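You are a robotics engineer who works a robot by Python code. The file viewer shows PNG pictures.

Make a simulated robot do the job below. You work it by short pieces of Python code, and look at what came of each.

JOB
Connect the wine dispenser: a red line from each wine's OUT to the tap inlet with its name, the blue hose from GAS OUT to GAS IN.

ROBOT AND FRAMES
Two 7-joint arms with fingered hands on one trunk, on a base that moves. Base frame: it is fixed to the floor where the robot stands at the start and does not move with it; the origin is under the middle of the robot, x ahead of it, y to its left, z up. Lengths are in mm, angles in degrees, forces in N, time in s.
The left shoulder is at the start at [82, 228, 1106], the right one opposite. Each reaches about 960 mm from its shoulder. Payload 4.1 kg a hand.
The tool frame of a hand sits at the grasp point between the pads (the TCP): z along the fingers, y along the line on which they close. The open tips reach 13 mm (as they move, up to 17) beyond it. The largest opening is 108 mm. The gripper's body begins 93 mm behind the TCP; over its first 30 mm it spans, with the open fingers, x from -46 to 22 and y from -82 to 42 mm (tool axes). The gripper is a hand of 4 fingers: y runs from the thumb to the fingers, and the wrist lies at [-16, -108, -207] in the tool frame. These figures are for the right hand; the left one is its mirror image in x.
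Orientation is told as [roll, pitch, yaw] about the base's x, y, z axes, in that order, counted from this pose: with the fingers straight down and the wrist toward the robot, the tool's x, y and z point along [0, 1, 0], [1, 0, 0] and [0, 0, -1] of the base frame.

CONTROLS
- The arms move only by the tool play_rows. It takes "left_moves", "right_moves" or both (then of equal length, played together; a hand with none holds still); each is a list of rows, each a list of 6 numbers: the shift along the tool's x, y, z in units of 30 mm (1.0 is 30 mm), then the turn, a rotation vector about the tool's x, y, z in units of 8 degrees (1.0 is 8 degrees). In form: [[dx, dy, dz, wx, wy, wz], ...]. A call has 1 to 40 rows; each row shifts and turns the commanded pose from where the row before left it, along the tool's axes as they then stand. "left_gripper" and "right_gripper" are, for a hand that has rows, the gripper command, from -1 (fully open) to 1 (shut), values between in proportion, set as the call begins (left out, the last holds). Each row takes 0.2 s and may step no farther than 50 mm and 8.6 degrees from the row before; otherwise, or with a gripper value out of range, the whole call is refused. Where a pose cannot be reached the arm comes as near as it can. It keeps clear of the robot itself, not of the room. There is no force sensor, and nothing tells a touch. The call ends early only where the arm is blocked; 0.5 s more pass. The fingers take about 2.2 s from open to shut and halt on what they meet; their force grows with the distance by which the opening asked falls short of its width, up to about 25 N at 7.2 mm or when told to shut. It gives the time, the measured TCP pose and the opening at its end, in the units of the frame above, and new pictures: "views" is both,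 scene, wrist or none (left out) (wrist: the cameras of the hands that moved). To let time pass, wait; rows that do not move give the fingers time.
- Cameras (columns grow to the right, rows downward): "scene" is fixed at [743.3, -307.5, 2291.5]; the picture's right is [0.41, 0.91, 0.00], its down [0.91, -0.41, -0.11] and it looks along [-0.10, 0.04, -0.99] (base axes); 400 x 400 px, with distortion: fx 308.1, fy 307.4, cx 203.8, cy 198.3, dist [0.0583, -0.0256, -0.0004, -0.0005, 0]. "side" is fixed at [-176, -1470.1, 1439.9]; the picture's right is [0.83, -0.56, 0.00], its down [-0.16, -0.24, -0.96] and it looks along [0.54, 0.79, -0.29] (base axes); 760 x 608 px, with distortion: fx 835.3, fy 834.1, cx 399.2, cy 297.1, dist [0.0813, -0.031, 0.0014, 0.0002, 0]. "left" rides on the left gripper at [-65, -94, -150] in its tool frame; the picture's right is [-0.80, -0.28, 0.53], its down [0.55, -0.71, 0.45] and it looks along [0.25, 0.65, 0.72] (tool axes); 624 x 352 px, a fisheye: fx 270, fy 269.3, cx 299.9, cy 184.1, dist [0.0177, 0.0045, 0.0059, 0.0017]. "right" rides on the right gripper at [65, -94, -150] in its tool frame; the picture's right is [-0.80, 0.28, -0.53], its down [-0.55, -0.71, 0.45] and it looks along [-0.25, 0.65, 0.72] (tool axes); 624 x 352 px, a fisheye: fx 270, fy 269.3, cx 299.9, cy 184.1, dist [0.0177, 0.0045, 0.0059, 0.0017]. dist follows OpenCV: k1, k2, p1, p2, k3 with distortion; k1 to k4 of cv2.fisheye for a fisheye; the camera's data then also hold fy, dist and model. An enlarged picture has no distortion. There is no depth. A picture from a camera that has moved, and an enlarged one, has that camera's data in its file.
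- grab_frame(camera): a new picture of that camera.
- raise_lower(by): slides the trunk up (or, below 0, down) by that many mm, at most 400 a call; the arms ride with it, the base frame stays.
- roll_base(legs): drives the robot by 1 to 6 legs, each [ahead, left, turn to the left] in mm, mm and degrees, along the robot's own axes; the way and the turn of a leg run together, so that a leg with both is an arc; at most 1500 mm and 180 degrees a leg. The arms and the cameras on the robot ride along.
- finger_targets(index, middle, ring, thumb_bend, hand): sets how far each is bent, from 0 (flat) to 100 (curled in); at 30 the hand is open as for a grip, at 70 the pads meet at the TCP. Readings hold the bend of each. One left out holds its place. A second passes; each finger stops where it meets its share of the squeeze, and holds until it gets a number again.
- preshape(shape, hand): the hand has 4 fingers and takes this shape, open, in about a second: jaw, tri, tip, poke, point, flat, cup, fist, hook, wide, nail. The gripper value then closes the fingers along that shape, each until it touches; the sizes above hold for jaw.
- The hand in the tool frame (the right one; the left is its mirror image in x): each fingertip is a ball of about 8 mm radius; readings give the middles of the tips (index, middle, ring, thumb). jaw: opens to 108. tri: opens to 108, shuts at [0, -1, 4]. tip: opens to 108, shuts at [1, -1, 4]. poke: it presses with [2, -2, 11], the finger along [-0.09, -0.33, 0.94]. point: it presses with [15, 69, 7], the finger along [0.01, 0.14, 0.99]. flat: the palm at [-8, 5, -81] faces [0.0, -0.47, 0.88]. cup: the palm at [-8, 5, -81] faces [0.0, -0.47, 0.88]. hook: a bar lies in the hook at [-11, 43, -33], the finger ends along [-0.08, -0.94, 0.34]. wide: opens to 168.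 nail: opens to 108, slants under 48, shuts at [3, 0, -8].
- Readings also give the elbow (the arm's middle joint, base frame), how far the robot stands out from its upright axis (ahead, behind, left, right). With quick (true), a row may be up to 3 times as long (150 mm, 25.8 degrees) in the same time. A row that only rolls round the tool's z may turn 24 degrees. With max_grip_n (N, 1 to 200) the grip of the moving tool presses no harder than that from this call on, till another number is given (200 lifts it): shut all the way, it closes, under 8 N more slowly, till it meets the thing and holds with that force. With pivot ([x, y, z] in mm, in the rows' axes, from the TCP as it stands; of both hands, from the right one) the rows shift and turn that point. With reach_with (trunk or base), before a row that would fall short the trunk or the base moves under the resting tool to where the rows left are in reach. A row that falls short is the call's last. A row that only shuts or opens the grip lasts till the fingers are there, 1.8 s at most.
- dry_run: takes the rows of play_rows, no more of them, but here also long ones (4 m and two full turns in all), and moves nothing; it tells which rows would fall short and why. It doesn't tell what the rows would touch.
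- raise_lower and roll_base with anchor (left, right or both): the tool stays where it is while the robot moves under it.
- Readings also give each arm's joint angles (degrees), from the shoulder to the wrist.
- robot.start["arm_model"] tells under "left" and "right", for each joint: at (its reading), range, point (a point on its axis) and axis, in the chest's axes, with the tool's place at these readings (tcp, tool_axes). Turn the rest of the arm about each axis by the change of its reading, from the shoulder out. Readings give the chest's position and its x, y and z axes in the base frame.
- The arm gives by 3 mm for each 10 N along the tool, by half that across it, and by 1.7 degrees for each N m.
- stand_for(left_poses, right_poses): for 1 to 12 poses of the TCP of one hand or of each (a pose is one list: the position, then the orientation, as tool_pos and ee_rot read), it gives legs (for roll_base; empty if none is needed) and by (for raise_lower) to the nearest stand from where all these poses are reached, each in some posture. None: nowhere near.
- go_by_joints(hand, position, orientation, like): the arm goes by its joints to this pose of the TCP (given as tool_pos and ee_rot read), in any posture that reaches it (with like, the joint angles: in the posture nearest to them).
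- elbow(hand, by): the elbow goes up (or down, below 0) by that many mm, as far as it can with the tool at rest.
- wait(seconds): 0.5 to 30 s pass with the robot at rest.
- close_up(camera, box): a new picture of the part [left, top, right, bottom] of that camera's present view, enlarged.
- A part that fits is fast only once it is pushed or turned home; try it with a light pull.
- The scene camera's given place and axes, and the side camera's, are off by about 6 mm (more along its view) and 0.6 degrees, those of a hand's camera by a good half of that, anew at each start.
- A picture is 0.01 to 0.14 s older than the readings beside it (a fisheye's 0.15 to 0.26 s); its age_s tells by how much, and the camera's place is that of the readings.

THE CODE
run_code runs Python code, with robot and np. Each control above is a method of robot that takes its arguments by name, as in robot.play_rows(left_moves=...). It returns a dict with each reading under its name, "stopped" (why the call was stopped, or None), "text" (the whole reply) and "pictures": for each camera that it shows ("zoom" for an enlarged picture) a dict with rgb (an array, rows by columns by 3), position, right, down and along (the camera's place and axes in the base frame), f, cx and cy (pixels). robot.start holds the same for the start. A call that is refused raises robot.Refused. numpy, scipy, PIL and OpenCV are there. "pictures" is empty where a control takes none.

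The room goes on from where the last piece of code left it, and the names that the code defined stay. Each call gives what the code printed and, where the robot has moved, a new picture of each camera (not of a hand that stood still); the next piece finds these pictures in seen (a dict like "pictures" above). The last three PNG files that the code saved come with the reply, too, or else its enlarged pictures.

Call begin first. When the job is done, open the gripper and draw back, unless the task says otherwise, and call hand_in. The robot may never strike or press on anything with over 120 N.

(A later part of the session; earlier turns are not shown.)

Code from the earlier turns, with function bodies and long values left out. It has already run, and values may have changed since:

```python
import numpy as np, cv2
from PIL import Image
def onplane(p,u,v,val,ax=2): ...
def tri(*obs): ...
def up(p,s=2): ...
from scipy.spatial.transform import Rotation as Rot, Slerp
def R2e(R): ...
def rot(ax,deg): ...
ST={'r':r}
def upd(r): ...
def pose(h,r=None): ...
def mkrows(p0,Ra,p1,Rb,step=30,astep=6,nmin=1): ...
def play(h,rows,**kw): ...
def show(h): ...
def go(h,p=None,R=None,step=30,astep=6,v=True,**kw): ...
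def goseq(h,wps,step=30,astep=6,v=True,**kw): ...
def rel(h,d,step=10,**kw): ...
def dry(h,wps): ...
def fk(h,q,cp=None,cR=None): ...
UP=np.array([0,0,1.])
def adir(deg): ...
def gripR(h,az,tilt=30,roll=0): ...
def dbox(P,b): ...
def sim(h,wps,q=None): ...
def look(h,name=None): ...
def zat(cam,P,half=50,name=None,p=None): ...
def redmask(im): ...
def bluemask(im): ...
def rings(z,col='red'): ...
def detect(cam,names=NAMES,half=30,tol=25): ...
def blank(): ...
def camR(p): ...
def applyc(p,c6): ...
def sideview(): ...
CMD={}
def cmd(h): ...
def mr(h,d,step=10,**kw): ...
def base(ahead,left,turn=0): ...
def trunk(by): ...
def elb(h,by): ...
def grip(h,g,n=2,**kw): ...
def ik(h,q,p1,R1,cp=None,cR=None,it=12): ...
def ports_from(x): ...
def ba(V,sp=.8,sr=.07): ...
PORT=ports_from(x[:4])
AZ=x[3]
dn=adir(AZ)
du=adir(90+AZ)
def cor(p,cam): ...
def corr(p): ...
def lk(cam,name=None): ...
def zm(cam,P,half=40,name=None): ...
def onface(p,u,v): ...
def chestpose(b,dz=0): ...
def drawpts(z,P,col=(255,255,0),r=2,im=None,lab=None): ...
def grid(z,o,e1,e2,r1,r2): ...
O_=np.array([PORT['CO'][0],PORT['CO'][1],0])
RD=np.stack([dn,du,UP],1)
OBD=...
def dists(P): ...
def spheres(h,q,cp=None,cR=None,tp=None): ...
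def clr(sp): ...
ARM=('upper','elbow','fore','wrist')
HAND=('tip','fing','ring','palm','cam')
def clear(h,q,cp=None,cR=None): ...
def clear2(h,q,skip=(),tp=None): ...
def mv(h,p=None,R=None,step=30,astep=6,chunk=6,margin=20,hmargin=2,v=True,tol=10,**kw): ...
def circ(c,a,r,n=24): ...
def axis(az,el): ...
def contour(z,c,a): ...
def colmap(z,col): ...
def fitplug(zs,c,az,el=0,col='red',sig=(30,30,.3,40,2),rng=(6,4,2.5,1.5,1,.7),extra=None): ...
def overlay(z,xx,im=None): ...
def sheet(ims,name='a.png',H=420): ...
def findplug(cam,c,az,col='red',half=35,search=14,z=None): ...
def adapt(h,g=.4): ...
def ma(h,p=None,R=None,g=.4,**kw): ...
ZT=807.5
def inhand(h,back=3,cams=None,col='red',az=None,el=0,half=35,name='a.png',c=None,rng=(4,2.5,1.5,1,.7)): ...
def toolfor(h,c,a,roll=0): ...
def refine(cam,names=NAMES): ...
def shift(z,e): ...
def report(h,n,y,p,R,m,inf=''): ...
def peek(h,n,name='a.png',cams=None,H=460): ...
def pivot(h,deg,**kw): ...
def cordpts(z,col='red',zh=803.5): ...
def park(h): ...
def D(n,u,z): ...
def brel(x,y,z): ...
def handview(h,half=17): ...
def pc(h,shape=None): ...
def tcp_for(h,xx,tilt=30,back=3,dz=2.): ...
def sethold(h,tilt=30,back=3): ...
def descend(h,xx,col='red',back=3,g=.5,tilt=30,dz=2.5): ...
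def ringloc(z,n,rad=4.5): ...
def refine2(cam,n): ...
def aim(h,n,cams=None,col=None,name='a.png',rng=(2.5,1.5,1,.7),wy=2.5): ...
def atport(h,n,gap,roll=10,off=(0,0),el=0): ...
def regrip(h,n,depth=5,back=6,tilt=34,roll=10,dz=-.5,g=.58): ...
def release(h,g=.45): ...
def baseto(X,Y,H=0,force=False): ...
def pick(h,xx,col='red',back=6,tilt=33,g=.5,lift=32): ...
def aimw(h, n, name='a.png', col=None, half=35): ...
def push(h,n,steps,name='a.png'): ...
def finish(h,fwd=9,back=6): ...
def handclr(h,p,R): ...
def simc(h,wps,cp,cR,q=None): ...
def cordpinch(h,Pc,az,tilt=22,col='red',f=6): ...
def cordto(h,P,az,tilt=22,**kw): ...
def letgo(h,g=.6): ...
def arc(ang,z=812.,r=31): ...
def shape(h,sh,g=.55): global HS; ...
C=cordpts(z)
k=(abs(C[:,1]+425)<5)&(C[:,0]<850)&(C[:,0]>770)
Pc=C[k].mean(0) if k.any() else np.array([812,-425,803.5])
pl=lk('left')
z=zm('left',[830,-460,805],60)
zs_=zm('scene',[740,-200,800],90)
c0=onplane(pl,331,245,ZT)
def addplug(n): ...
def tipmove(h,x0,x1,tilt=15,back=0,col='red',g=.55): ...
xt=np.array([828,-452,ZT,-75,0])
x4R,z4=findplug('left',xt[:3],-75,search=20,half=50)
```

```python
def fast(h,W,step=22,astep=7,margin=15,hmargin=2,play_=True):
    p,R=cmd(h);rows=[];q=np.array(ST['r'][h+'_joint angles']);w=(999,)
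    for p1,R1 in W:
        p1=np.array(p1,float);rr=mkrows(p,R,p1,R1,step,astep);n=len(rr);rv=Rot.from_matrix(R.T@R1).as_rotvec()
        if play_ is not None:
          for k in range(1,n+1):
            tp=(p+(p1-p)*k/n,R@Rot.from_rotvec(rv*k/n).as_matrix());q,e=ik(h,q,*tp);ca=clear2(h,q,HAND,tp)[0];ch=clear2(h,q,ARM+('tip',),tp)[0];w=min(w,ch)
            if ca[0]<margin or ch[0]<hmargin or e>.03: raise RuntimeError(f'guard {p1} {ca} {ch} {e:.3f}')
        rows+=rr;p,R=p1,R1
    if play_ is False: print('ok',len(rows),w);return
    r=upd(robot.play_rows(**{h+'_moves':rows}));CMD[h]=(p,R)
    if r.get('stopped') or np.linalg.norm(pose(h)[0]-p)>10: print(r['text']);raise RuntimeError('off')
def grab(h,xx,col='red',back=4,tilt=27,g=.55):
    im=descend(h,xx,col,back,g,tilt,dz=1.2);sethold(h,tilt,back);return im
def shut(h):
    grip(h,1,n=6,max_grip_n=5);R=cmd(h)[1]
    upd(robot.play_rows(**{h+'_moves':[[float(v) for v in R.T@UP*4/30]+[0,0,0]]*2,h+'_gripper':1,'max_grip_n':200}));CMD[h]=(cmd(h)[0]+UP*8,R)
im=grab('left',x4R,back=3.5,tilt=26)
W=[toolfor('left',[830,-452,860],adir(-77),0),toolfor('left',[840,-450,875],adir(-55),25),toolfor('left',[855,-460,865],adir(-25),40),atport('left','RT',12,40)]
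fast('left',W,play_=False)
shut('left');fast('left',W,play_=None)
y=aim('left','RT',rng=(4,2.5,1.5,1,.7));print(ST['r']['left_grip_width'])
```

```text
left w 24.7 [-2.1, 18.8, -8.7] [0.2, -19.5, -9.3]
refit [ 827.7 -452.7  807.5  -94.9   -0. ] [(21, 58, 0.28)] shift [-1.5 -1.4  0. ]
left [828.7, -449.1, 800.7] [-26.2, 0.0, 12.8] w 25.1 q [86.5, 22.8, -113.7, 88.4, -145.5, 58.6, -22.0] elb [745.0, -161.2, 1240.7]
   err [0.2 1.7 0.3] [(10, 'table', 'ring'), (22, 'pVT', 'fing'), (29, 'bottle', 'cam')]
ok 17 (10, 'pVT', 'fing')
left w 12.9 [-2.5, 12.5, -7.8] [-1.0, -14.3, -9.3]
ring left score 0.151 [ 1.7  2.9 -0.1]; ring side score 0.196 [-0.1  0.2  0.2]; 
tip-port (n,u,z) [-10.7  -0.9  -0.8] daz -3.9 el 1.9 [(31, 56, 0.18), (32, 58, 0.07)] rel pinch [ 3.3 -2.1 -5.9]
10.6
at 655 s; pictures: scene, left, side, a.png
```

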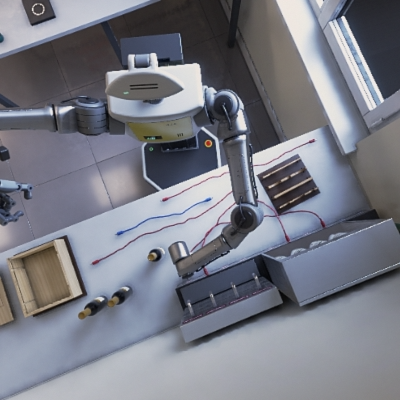

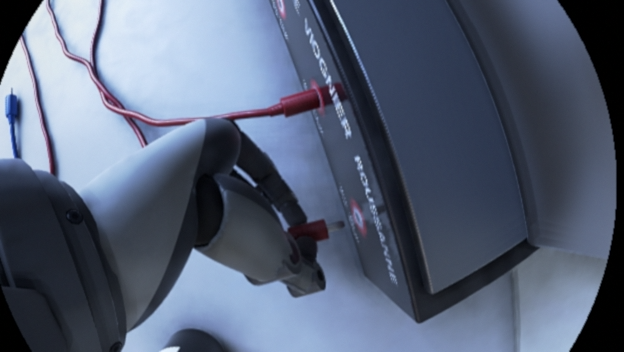

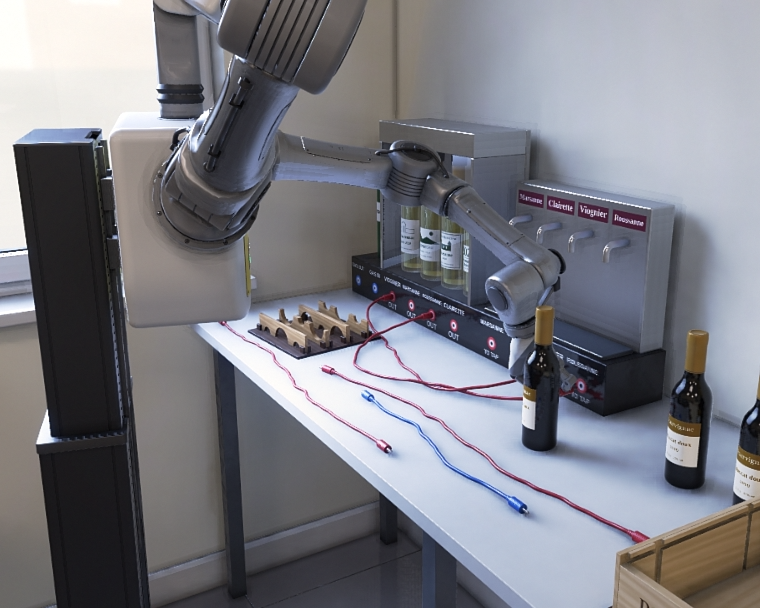

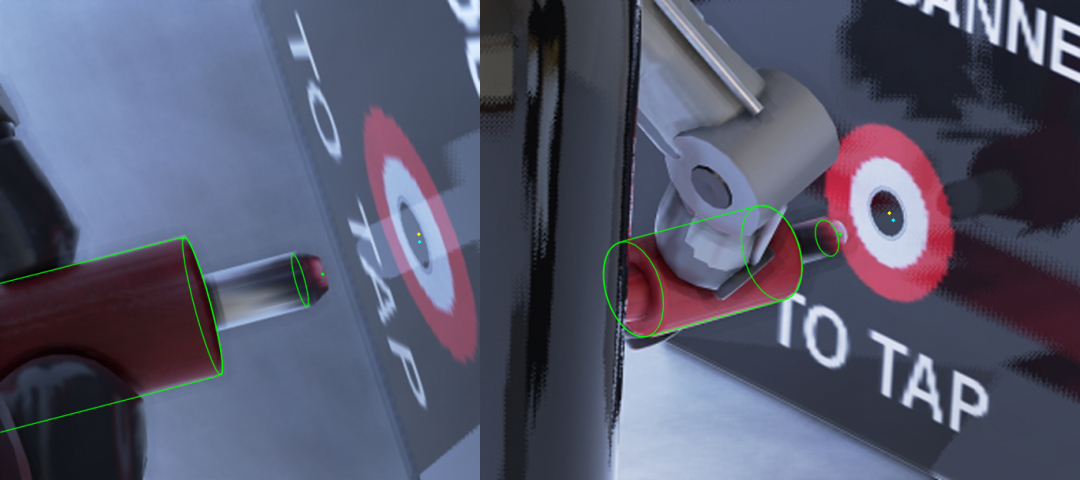

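```python
def enter(h,n,roll,depth=10,off=(0,0),el=1):
    fast(h,[atport(h,n,4,roll,off=off,el=el),atport(h,n,1.5,roll,off=off,el=el),atport(h,n,-depth,roll,off=off,el=el)],step=3.5,play_=None)
enter('left','RT',40,11,off=(.1,0))
peek('left','RT',H=400);print(ST['r']['left_grip_width'],(pose('left')[0]-cmd('left')[0])@RD)
```

```text
9.5 [-4.4 -2.6  1.7]
at 657 s; pictures: scene, left, side, a.png
```

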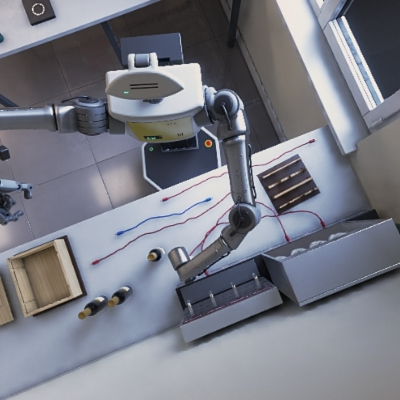

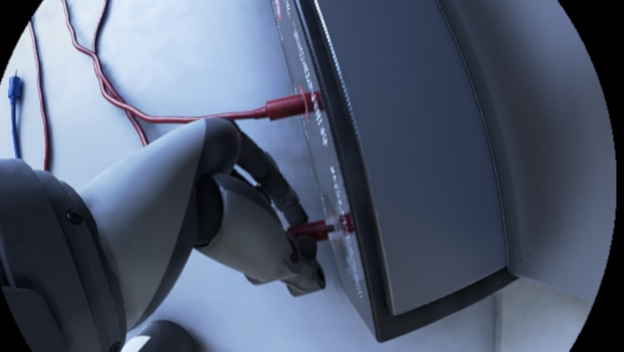

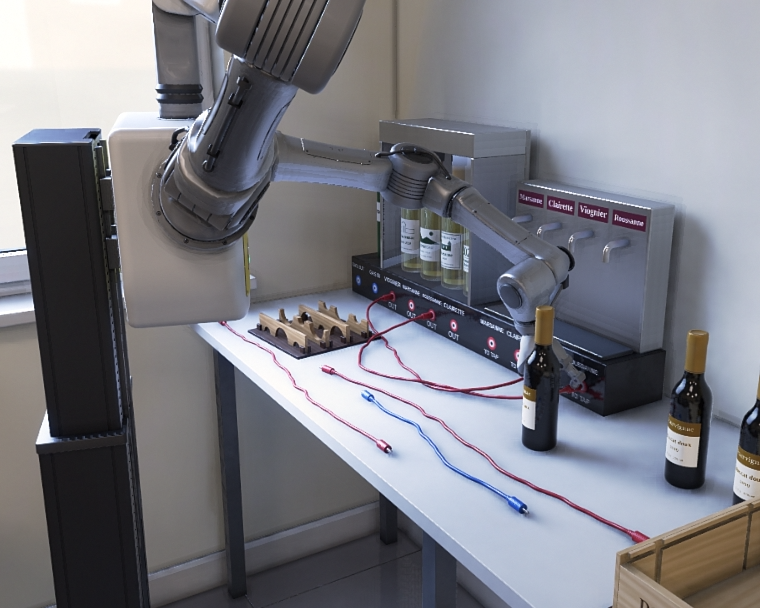

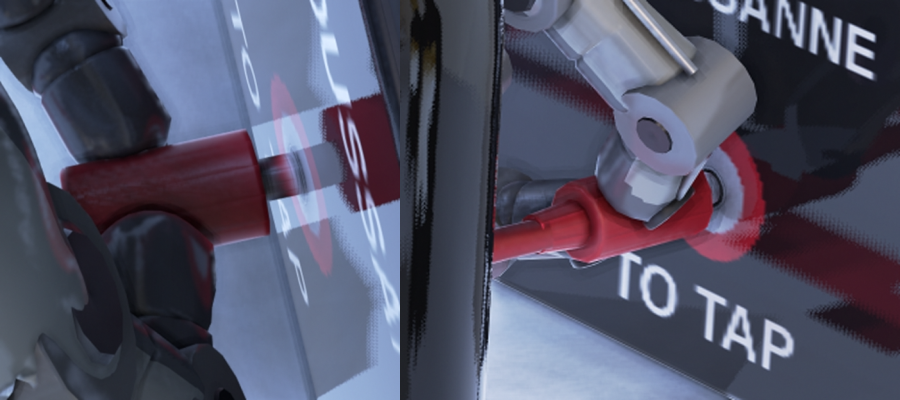

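```python
push('left','RT',[5,3])
```

```text
lag [-4.1 -2.   1.6] n -15.3 10.0
lag [-5.8 -2.7  2. ] n -14.0 10.1
at 659 s; pictures: scene, left, side, a.png
```

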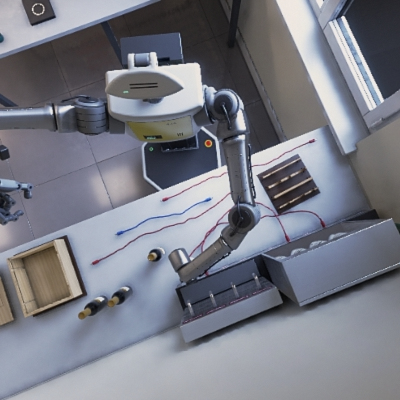

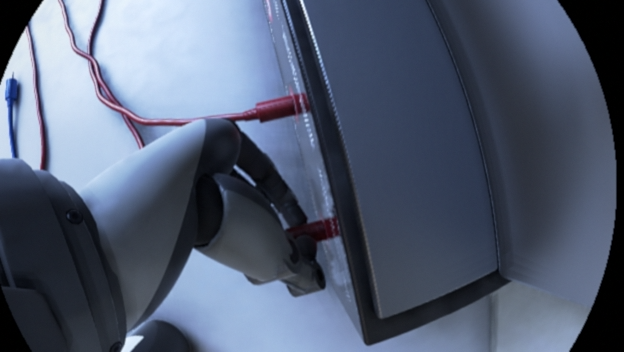

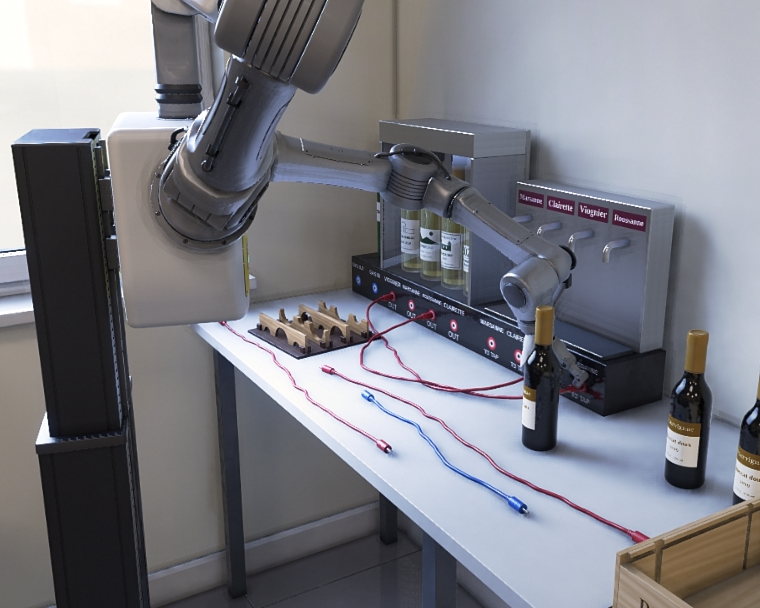

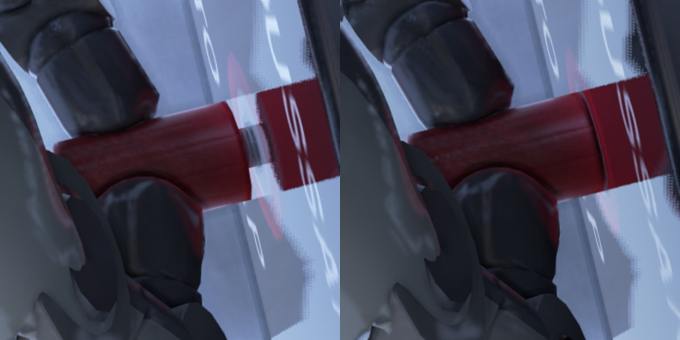

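```python
def release(h,g=.5):
    grip(h,g,n=4);p,R=cmd(h);v=np.cross(R[:,1],dn);v*=np.sign(v[2])/np.linalg.norm(v)
    mv(h,p+v*22-dn*3,None,step=6,v=False);ma(h,p+v*25+UP*50-dn*25,None,step=15,g=.8,v=False)
push('left','RT',[2.5,-11],name='b.png')
finish('left',8.5,6)
ma('left',[800,-380,960],gripR('left',-50,28,10),step=15,v=False)
sheet([zm('left',PORT['RT']-dn*20+du*40,60)['rgb'],zm('side',PORT['RT']-dn*15,14)['rgb']],H=400)
```

```text
lag [-8.  -2.8  1.7] n -13.7 10.7
lag [-0.  -3.2  1.6] n -16.8 7.8
left w 28.4 [-1.4, 20.7, -7.9] [0.1, -21.4, -8.9]
left [896.1, -472.6, 836.6] [-25.1, 40.0, 91.3] w 28.4 q [79.9, 23.2, -95.0, 64.3, -108.9, 62.4, 12.4] elb [745.5, -146.1, 1205.3]
Traceback (most recent call last):
  File "code95", line 6, in <module>
    finish('left',8.5,6)
    ~~~~~~^^^^^^^^^^^^^^
  File "code68", line 3, in finish
    mr(h,dn*fwd,step=2.5,v=False,tol=14);mr(h,-dn*back,step=3,v=False);release(h)
                                                                       ~~~~~~~^^^
  File "code95", line 4, in release
    mv(h,p+v*22-dn*3,None,step=6,v=False);ma(h,p+v*25+UP*50-dn*25,None,step=15,g=.8,v=False)
    ~~^^^^^^^^^^^^^^^^^^^^^^^^^^^^^^^^^^^
  File "code23", line 36, in mv
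    show(h);raise RuntimeError(f'guard: row {k}/{n} {ca} {ch} err {e:.3f} q {q.round(0)}')
            ^^^^^^^^^^^^^^^^^^^^^^^^^^^^^^^^^^^^^^^^^^^^^^^^^^^^^^^^^^^^^^^^^^^^^^^^^^^^^^
RuntimeError: guard: row 3/4 (59, 'bottle', 'fore') (1, 'pVT', 'fing') err 0.000 q [  80.   25.  -95.   67. -109.   63.   13.]
at 665 s; pictures: scene, left, side, b.png
```

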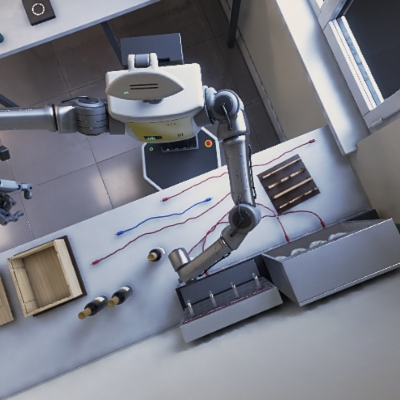

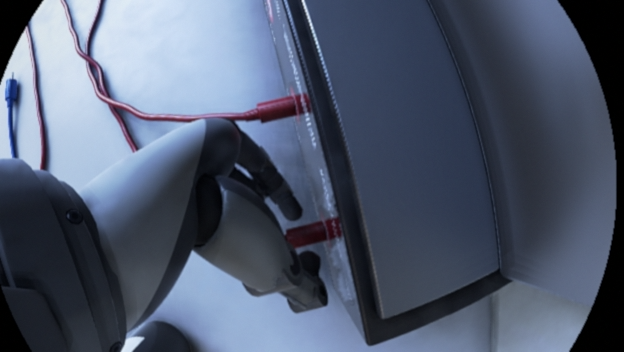

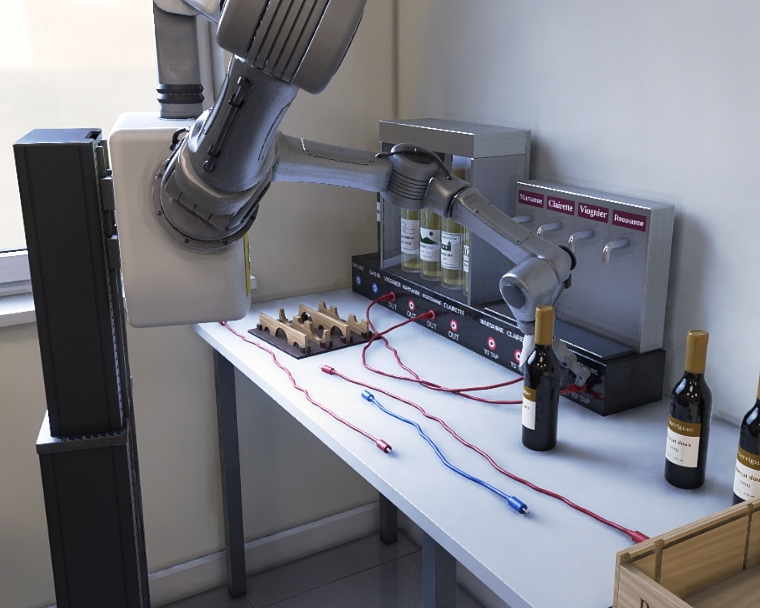

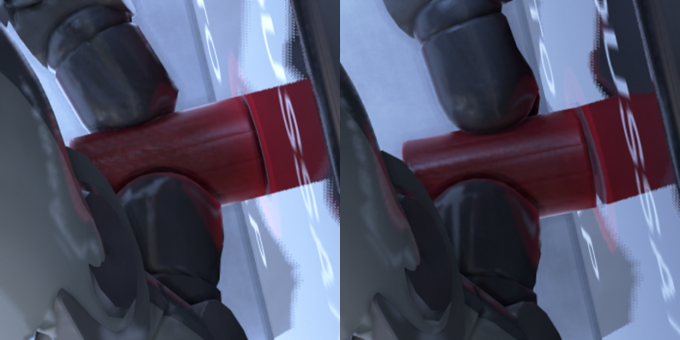

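```python
p,R=cmd('left');c=p+R@pc('left');R2=rot(dn,10)@R
mv('left',c+du*5+UP*13-dn*2-R2@pc('left'),R2,step=5,astep=3)
mv('left',c+du*9+UP*35-dn*5-R2@pc('left'),R2,step=6)
ma('left',c+du*30+UP*80-dn*25-R2@pc('left'),R2,step=15,g=.8,v=False)
ma('left',[815,-380,950],gripR('left',-50,28,10),step=15,v=False)
sheet([zm('left',PORT['RT']-dn*20+du*40,60)['rgb'],zm('side',PORT['RT']-dn*15,14)['rgb']],H=400)
```

```text
left [893.6, -467.6, 848.5] [-25.8, 29.9, 90.8] w 28.4 q [82.9, 19.3, -96.8, 60.0, -106.4, 71.6, 8.6] elb [738.7, -179.1, 1215.9]
   err [-1.9 -3.4  1. ] [(12, 'pVT', 'fing'), (22, 'bottle', 'fore'), (24, 'plinth', 'fing')]
left [890.4, -462.4, 869.9] [-25.7, 30.0, 90.9] w 28.4 q [84.7, 21.4, -96.4, 63.7, -105.7, 73.1, 9.8] elb [743.8, -174.0, 1231.4]
   err [-2.3 -2.4  0.4] [(25, 'pVT', 'fing'), (27, 'plinth', 'fing'), (32, 'bottle', 'fore')]
at 672 s; pictures: scene, left, side, a.png
```

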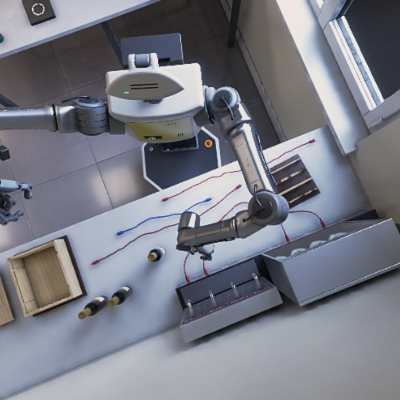

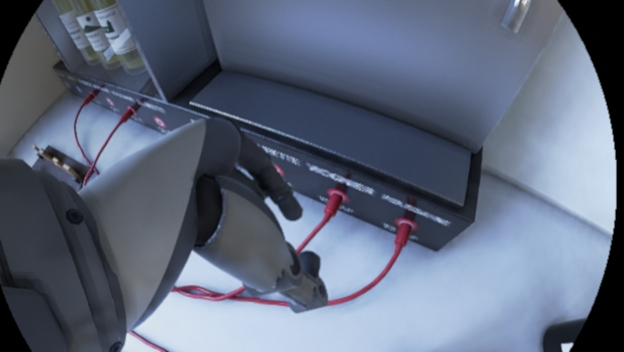

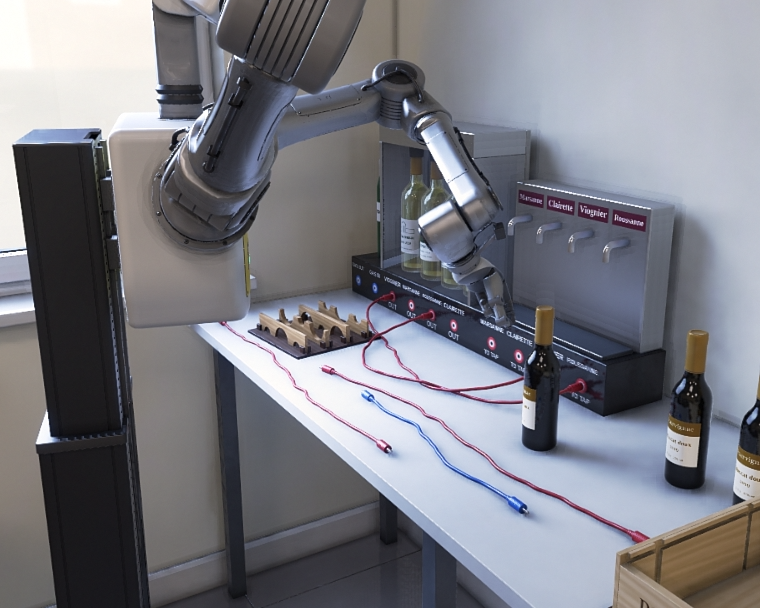

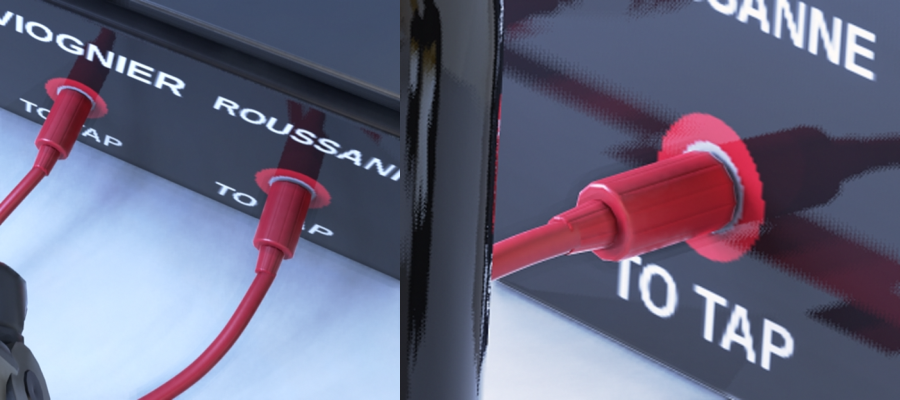

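```python
def seated(n,cams,col=None):
    col=col or ('blue' if n[0]=='G' else 'red')
    zs=[zm(k,PORT[n]-dn*13,28 if k!='side' else 10) for k in cams]
    y,inf=fitplug(zs,PORT[n]-dn*13.5,AZ,0,col,sig=(2,2,2,5,5),rng=(1.5,1,.7,.7))
    print(n,'front',(y[:3]+13*axis(*y[3:])-PORT[n])@RD,'daz %.1f el %.1f'%(y[3]-AZ,y[4]),inf);return [overlay(z,y) for z in zs],[z['rgb'] for z in zs]
ims=[]
for n in('RT','RO','VO'): ims+=seated(n,['side'])[1]
sheet(ims,'b.png',330)
sheet(seated('RT',['left','side'])[0][:1]+seated('VT',['left'])[0],H=380)
```

```text
RT front [-0.6 -0.4 -0.4] daz 1.1 el 0.9 [(42, 58, 0.12)]
RO front [-0.3 -0.4 -0.2] daz 0.3 el -0.7 [(40, 58, 0.16)]
VO front [-0.  -0.3 -0.4] daz 1.6 el 0.3 [(36, 58, 0.2)]
RT front [ 0.9  0.9 -1.2] daz -0.5 el 1.7 [(27, 58, 0.2), (43, 58, 0.15)]
VT front [-0.9  1.1 -1. ] daz -0.9 el -2.7 [(47, 58, 0.14)]
at 672 s; pictures: b.png, a.png
```

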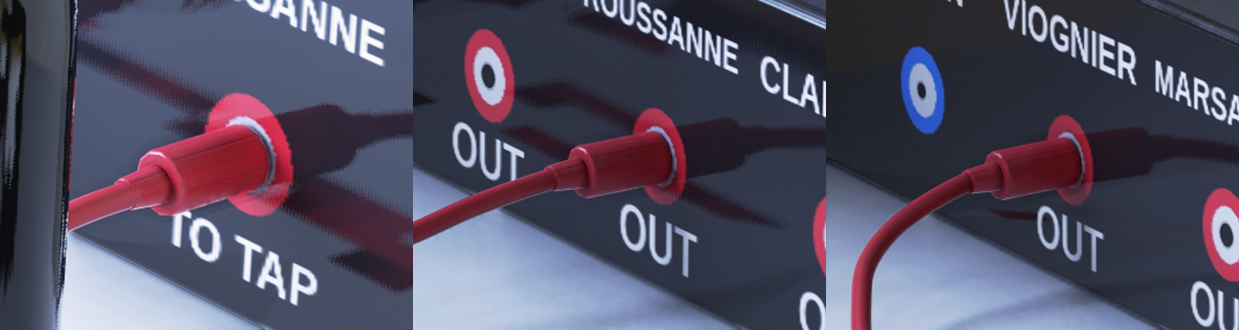

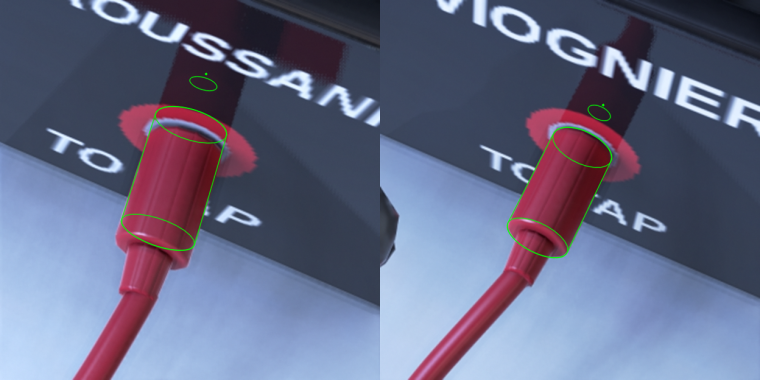

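```python
addplug('RT')
ma('left',[740,-300,1150],gripR('left',-70,25),v=False);ma('left',brel(420,-60,1560),gripR('left',-95,10))
print('elbow rel',rot(UP,-ST['r']['robot x, y, heading'][2])@(np.array(ST['r']['left_elbow'])-brel(0,0,0)));show('right')
z=zm('scene',[720,-100,800],125);Image.fromarray(up(z)).save('a.png')
B=[245,-45,38];cp,cR=chestpose(B)
print('left',clear('left',ST['r']['left_joint angles'],cp,cR),'right',clear('right',ST['r']['right_joint angles'],cp,cR))
Rb=gripR('right',90,22)
simc('right',[([640,-250,1250],Rb),([604,-280,950],Rb),([604,-280,802],Rb),([640,-280,1000],Rb),([700,-150,1260],Rb),([810,20,1230],Rb),([840,200,1050],Rb),([855,330,802],Rb),([860,385,802],gripR('right',90,30)),([870,380,870],gripR('right',45,30,20)),(PORT['GO']-dn*45,gripR('right',AZ,30,40)),(PORT['GO']-dn*15,gripR('right',AZ,30,40))],cp,cR)
```

```text
left [589.5, -435.0, 1558.3] [-9.8, 0.0, -5.0] w 28.4 q [153.2, 44.1, -86.8, 72.5, -64.8, 99.6, -100.8] elb [532.3, -66.9, 1636.3]
   err [-3.2  1.3 -1.7] [(433, 'table', 'upper'), (447, 'slats', 'upper'), (450, 'cab', 'upper')]
elbow rel [ 241.   268.8 1636.3]
right [483.0, -688.6, 1498.4] [19.9, 0.0, -48.6] w 30.4 q [140.8, 98.7, -78.6, 100.7, -75.5, 105.9, -110.7] elb [158.7, -821.8, 1466.4]
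left [(99, 'wall', 'elbow'), (427, 'sill', 'upper'), (440, 'cab', 'fing')] right [(272, 'cab', 'ring'), (340, 'tower', 'elbow'), (348, 'taps', 'elbow')]
[ 640. -250. 1250.] q [ 149.  147.  -74.  143.  -68.  115. -113.] err 0.120 end [(137, 'bottle', 'elbow'), (256, 'cab', 'fing'), (260, 'b2', 'elbow')] worst (134, 'bottle', 'elbow')
[ 604. -280.  950.] q [  71.  147. -135.  144. -164.   12.  -83.] err 0.232 end [(130, 'table', 'ring'), (161, 'bottle', 'palm'), (216, 'pVT', 'fing')] worst (124, 'bottle', 'elbow')
[ 604. -280.  802.] q [  93.  147. -147.  138. -164.   17.  -93.] err 0.478 end [(108, 'table', 'ring'), (150, 'bottle', 'fore'), (163, 'plinth', 'fing')] worst (104, 'table', 'ring')
[ 640. -280. 1000.] q [  55.  147. -131.  140.  -89.  -10. -158.] err 0.252 end [(182, 'bottle', 'palm'), (186, 'table', 'ring'), (228, 'plinth', 'fing')] worst (104, 'table', 'ring')
[ 700. -150. 1260.] q [-36.  88.  90. 140. -79.  98. -95.] err 0.000 end [(176, 'cab', 'fing'), (182, 'bottle', 'elbow'), (268, 'taps', 'fing')] worst (67, 'bottle', 'elbow')
[ 810.   20. 1230.] q [-46. 120.  71. 124. -96.  72. -79.] err 0.000 end [(67, 'cab', 'fing'), (212, 'tower', 'ring'), (237, 'taps', 'ring')] worst (67, 'cab', 'fing')
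[ 840.  200. 1050.] q [ -66.  147.   66.  110. -118.   55.  -50.] err 0.282 end [(6, 'cab', 'fing'), (123, 'gas', 'fing'), (209, 'plinth', 'ring')] worst (6, 'cab', 'fing')
[855. 330. 802.] q [ -66.  147.   54.  104. -143.   46.  -14.] err 1.401 end [(-36, 'cab', 'palm'), (144, 'gas', 'fing'), (152, 'tower', 'palm')] worst (-36, 'cab', 'palm')
[860. 385. 802.] q [ -66.  147.   54.  104. -152.   46.   -2.] err 1.575 end [(-36, 'cab', 'palm'), (141, 'gas', 'fing'), (148, 'tower', 'palm')] worst (-36, 'cab', 'palm')
[870. 380. 870.] q [ -66.  147.   58.   93. -109.   47.    6.] err 1.419 end [(-36, 'cab', 'palm'), (136, 'gas', 'fing'), (150, 'tower', 'palm')] worst (-36, 'cab', 'palm')
[914.  390.5 838.7] q [-66. 147.  53.  87. -95.  40.  47.] err 1.595 end [(-38, 'cab', 'palm'), (131, 'tower', 'cam'), (153, 'gas', 'ring')] worst (-38, 'cab', 'palm')
[944.  388.8 838.7] q [-66. 147.  51.  83. -92.  38.  43.] err 1.606 end [(-50, 'cab', 'wrist'), (124, 'tower', 'cam'), (161, 'gas', 'ring')] worst (-50, 'cab', 'wrist')
at 680 s; pictures: scene, left, side, a.png
```

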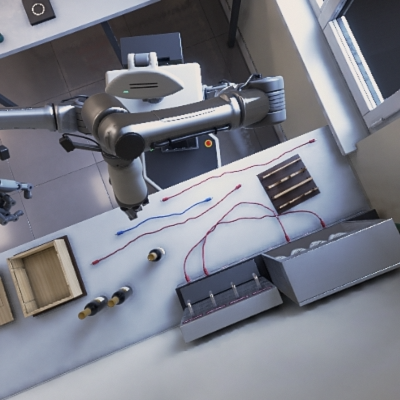

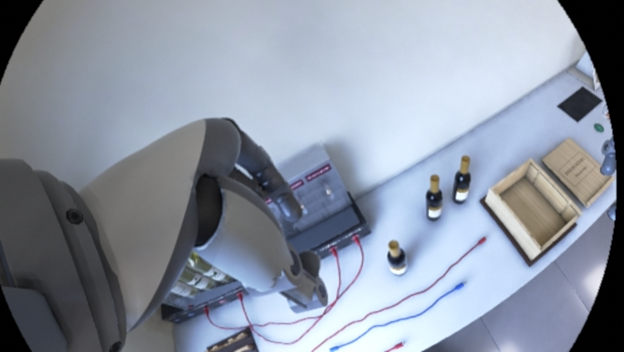

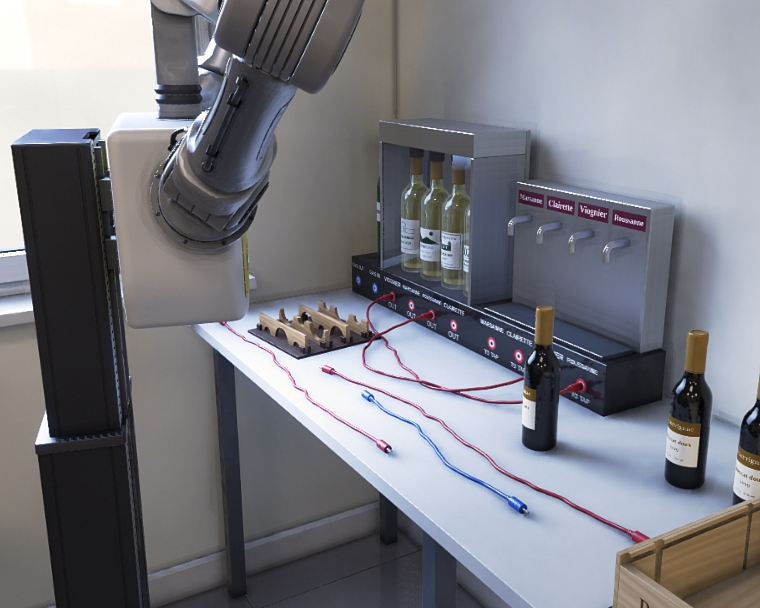

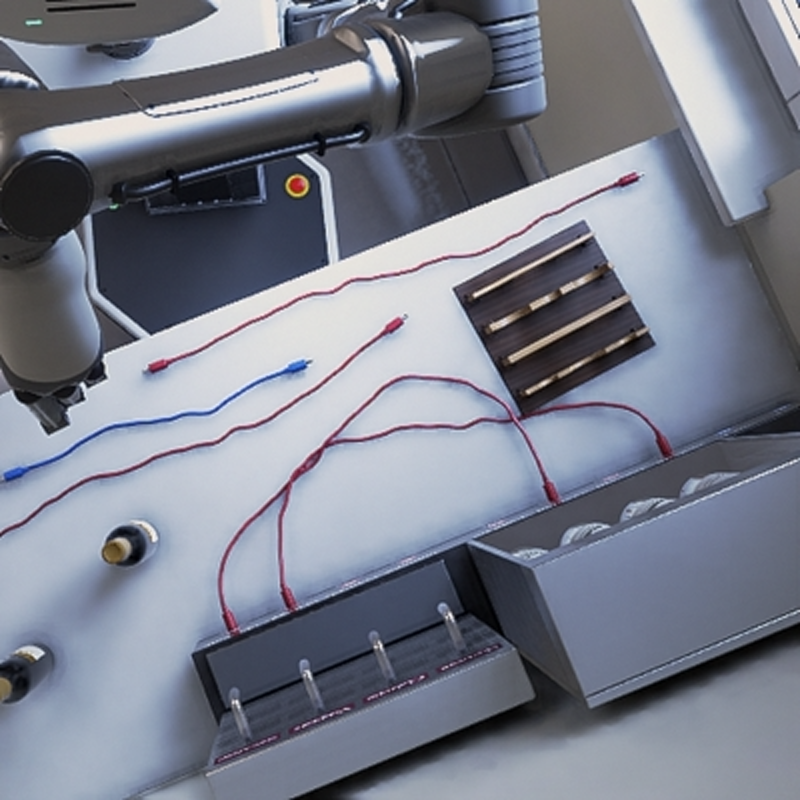

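```python
ma('left',brel(400,30,1520),gripR('left',-95,10),v=False)
baseto(70,-260,10)
ma('right',[580,-500,1300],gripR('right',85,15),v=False,g=.6);ma('right',[555,-450,960],gripR('right',88,12),g=.5)
grip('right',.62,n=3)
z=zm('right',[590,-450,803],110);C=cordpts(z,'blue');Cr=cordpts(z,'red')
for yy in range(-520,-379,20):
    k=abs(C[:,1]-yy)<4;k2=abs(Cr[:,1]-yy)<4;print(yy,np.unique(np.round(C[k,0])),np.unique(np.round(Cr[k2,0]/3)*3))
sheet([z['rgb']],H=400)
```

```text
way (276, 'wall', 'elbow', 'left')
base [75.7, -262.2, 9.4]
right [556.5, -448.6, 957.8] [12.2, 0.0, -1.9] w 30.4 q [87.0, 84.4, -105.9, 141.8, -145.7, 57.3, -66.6] elb [435.8, -774.9, 1353.7]
   err [ 1.5  1.4 -2.2] [(122, 'bottle', 'fing'), (177, 'table', 'ring'), (299, 'b2', 'fing')]
right w 19.3 [2.5, 17.6, -7.5] [0.6, -18.2, -8.4]
-520 [565.] []
-500 [] []
-480 [] []
-460 [583. 584. 585.] [636. 858. 861. 864. 867. 870. 873.]
-440 [588. 589. 590. 591.] [639. 642. 828. 831. 834. 837.]
-420 [593. 594.] [513. 642. 645. 807. 810. 813.]
-400 [597. 598. 599. 600.] [513. 648. 651. 792. 795. 798.]
-380 [605. 606. 607.] [513. 516. 651. 780. 783.]
at 692 s; pictures: scene, right, left, side, a.png
```

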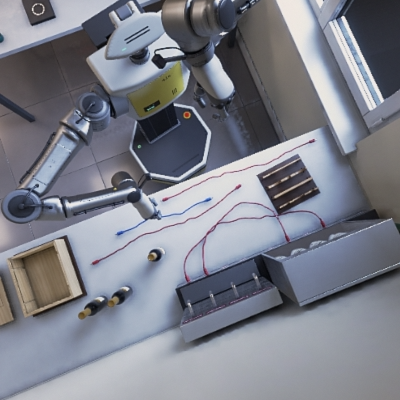

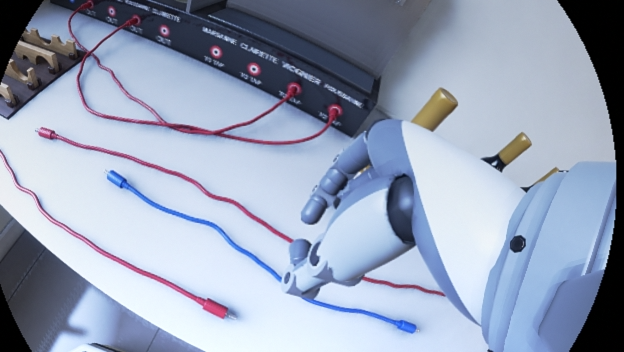

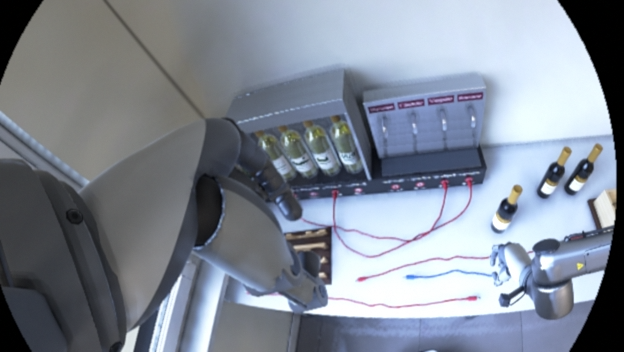

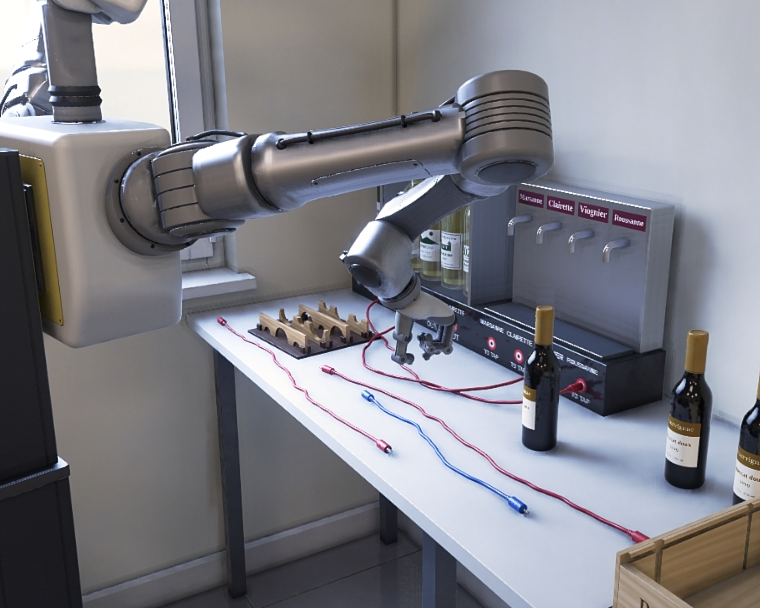

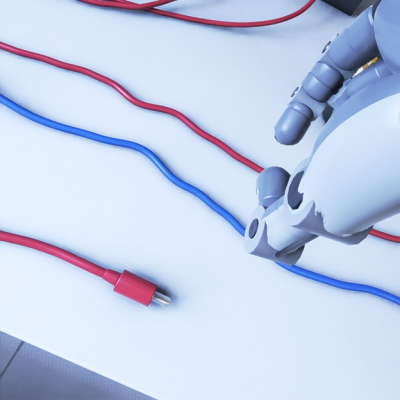

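```python
cordpinch('right',[588,-446],78,tilt=10,col='blue',f=8)
cordto('right',[588,-446,880],78,10,step=10);i0=lk('side')['rgb'][250:560,300:620]
cordto('right',[590,-440,1100],78,10,step=15)
print(ST['r']['right_grip_width']);sheet([i0],H=300)
```

```text
right w 19.7 [2.5, 17.6, -7.5] [0.2, -18.7, -9.5]
cord off 0.6
right w 0.0 [2.7, 7.2, -5.7] [2.4, -7.5, -7.9]
0.0
at 708 s; pictures: scene, right, side, a.png
```

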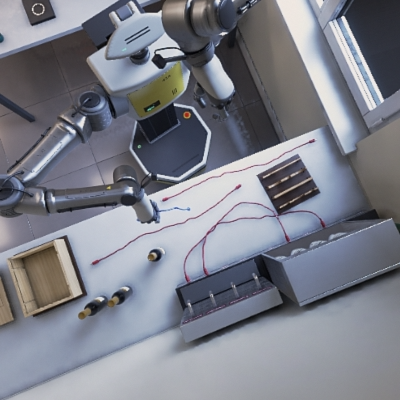

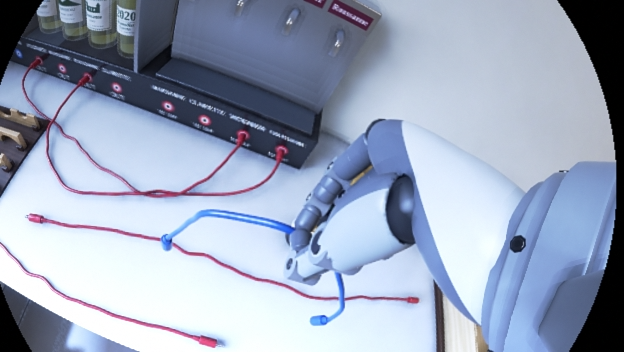

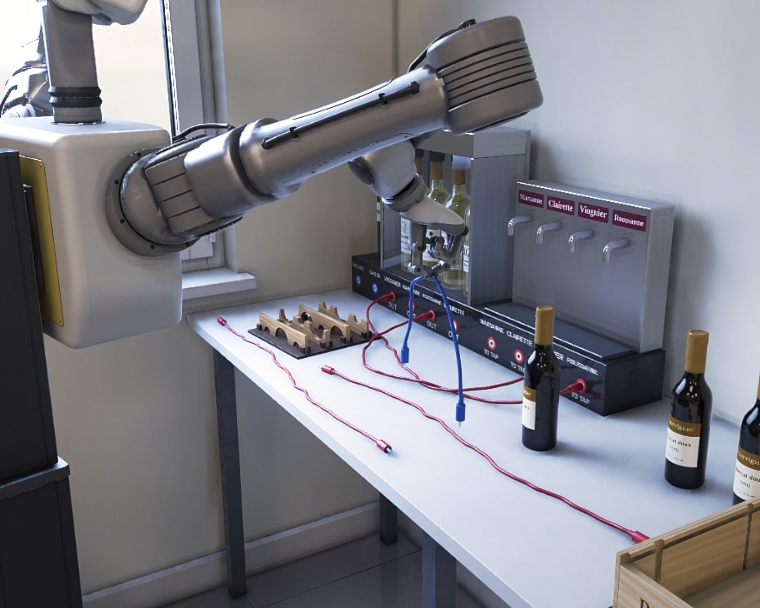

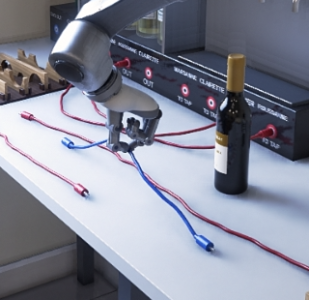

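```python
cordto('right',[610,-300,1220],78,10,step=10);upd(robot.wait(seconds=3))
def blobs(z,col='blue'):
    m=(colmap(z,col)>.5).astype(np.uint8);dt=cv2.distanceTransform(m,cv2.DIST_L2,5);t=(dt>.72*dt.max()).astype(np.uint8)
    n,lab,st,cen=cv2.connectedComponentsWithStats(t);return cen[1:],st[1:,4]
s1=zm('side',[610,-300,1080],90);r1_=zm('right',[610,-220,1020],60)
print(blobs(s1),blobs(r1_))
sheet([s1['rgb'],r1_['rgb']],H=450)
def gripV(h,upaz,tilt=30,a=-UP):
    u=adir(upaz);u=u-a*(u@a);u/=np.linalg.norm(u);t=np.radians(tilt);x=a*np.cos(t)+u*np.sin(t);z=a*np.sin(t)-u*np.cos(t)
    if h=='left': x=-x
    return np.stack([x,np.cross(z,x),z],1)
for upaz in(-135,-150):
    Rv=gripV('left',upaz,33);print(upaz);sim('left',[([470,-80,1250],gripR('left',-110,0)),([480,-150,1080],gripR('left',upaz,-30)),([540,-260,1010],Rv),([610,-200,1000],Rv)])
```

```text
(array([[311.6, 331.3],
       [469.5, 459.3]]), array([184, 312], dtype=int32)) (array([[469.9,   2.9],
       [309.8, 134. ]]), array([139, 343], dtype=int32))
-135
[ 470.  -80. 1250.] q [ 120.   79.  -85.  129.  -81.   62. -129.] err 0.000 end [(132, 'wall', 'elbow'), (406, 'cab', 'fing'), (454, 'slats', 'ring')] worst (132, 'wall', 'elbow')
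[ 480. -150. 1080.] q [ 116.   42.  -95.  142. -127.   74. -108.] err 0.000 end [(291, 'wall', 'elbow'), (303, 'table', 'fing'), (353, 'slats', 'ring')] worst (154, 'wall', 'elbow')
[ 540. -260. 1010.] q [ 115.    3. -103.  118. -135.   97. -107.] err 0.000 end [(218, 'table', 'fing'), (256, 'bottle', 'fing'), (367, 'pVT', 'fing')] worst (218, 'table', 'fing')
[ 610. -200. 1000.] q [ 113.   13. -111.  117. -143.   87. -109.] err 0.000 end [(208, 'table', 'fing'), (270, 'bottle', 'fing'), (301, 'slats', 'fing')] worst (208, 'table', 'fing')
-150
[ 470.  -80. 1250.] q [ 120.   79.  -85.  129.  -81.   62. -129.] err 0.000 end [(132, 'wall', 'elbow'), (406, 'cab', 'fing'), (454, 'slats', 'ring')] worst (132, 'wall', 'elbow')
[ 480. -150. 1080.] q [ 106.   51.  -88.  144. -129.   65. -129.] err 0.003 end [(219, 'wall', 'elbow'), (303, 'table', 'fing'), (353, 'slats', 'ring')] worst (146, 'wall', 'elbow')
[ 540. -260. 1010.] q [ 103.   13.  -97.  129. -153.   97. -124.] err 0.001 end [(218, 'table', 'fing'), (266, 'bottle', 'fing'), (356, 'cab', 'elbow')] worst (218, 'table', 'fing')
[ 610. -200. 1000.] q [ 105.   24. -106.  126. -159.   82. -123.] err 0.000 end [(208, 'table', 'fing'), (276, 'bottle', 'fing'), (290, 'slats', 'fing')] worst (208, 'table', 'fing')
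at 720 s; pictures: scene, right, side, a.png
```

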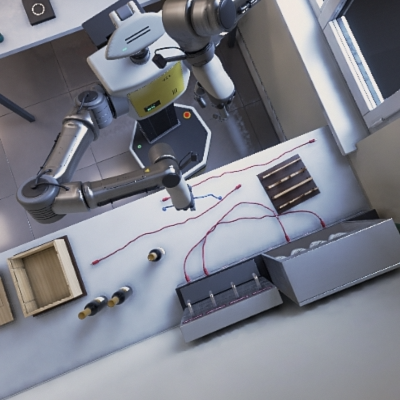

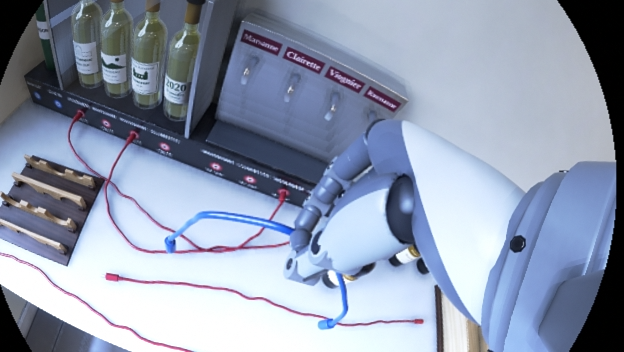

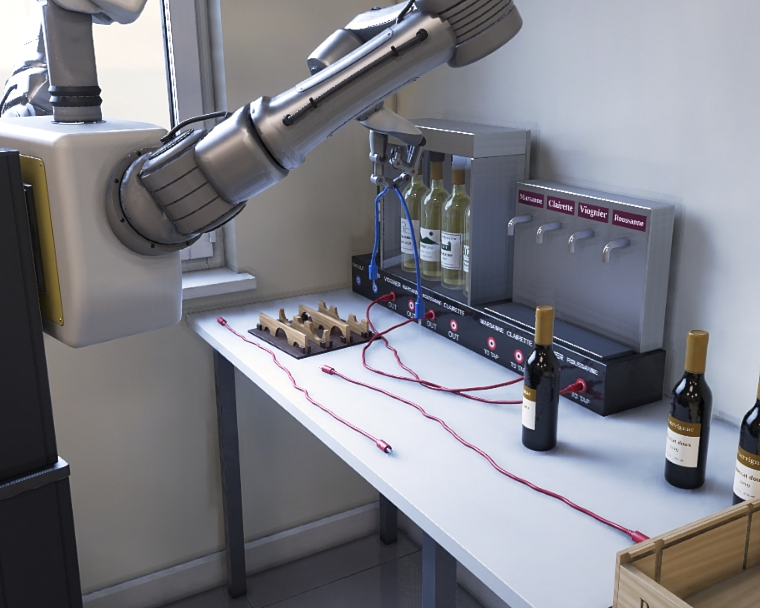

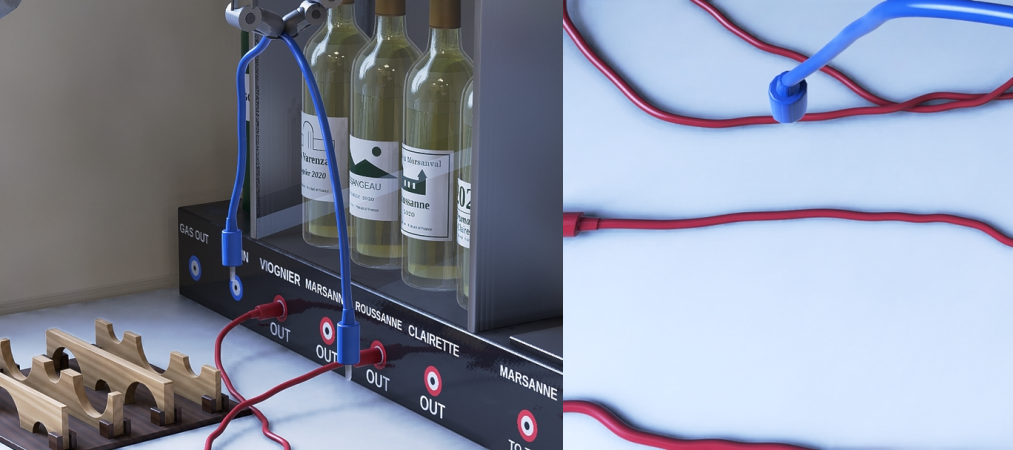

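```python
def rotcam(z,Q):
    q=dict(z)
    for k in('position','right','down','along'): q[k]=Q@z[k]
    return q
QV=rot([0,1,0],-90)
def fitV(zs,c,a=-UP,col='blue',rng=(5,3,2,1.5,1,.7)):
    aq=QV@a;y,inf=fitplug([rotcam(z,QV) for z in zs],QV@c,np.degrees(np.arctan2(aq[1],aq[0])),np.degrees(np.arcsin(aq[2])),col,sig=(10,10,10,15,15),rng=rng)
    return QV.T@y[:3],QV.T@axis(*y[3:]),inf,[overlay(rotcam(z,QV),y) for z in zs]
print(QV@-UP)
cB,er=tri((s1,311.6,331.3),(r1_,309.8,134));print(cB,er)
Rv=gripV('left',-140,33)
shape('left','nail',.42)
ma('left',[470,-80,1250],gripR('left',-110,0),v=False,g=.6);ma('left',[480,-170,1100],gripR('left',-135,-30),v=False)
ma('left',cB+adir(-140)*55+UP*3-Rv@pc('left'),Rv)
zs=[zm('left',cB,35),zm('side',cB,13)]
cB,aB,inf,ims=fitV(zs,cB);np.set_printoptions(precision=2);print(cB,aB,inf);np.set_printoptions(precision=1);sheet(ims,H=400)
```

```text
[ 1.  0. -0.]
[ 638.9 -190.4 1037.5] [0.6, 0.6]
left w 53.9 [0.0, 33.7, -5.7] [1.4, -34.9, -6.2]
left w 31.8 [-1.2, 22.5, -8.3] [-0.3, -24.4, -8.7]
left [603.5, -220.7, 1037.2] [56.9, 0.2, -50.1] w 31.8 q [115.8, 16.2, -105.5, 120.9, -142.7, 85.9, -114.4] elb [480.4, -43.2, 1422.0]
   err [ 0.4  0.2 -0.4] [(245, 'table', 'fing'), (266, 'bottle', 'fing'), (330, 'taps', 'ring')]
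[ 637.77 -193.87 1037.16] [ 0.02  0.1  -1.  ] [(7, 58, 0.1), (10, 58, 0.19)]
at 735 s; pictures: scene, left, side, a.png
```

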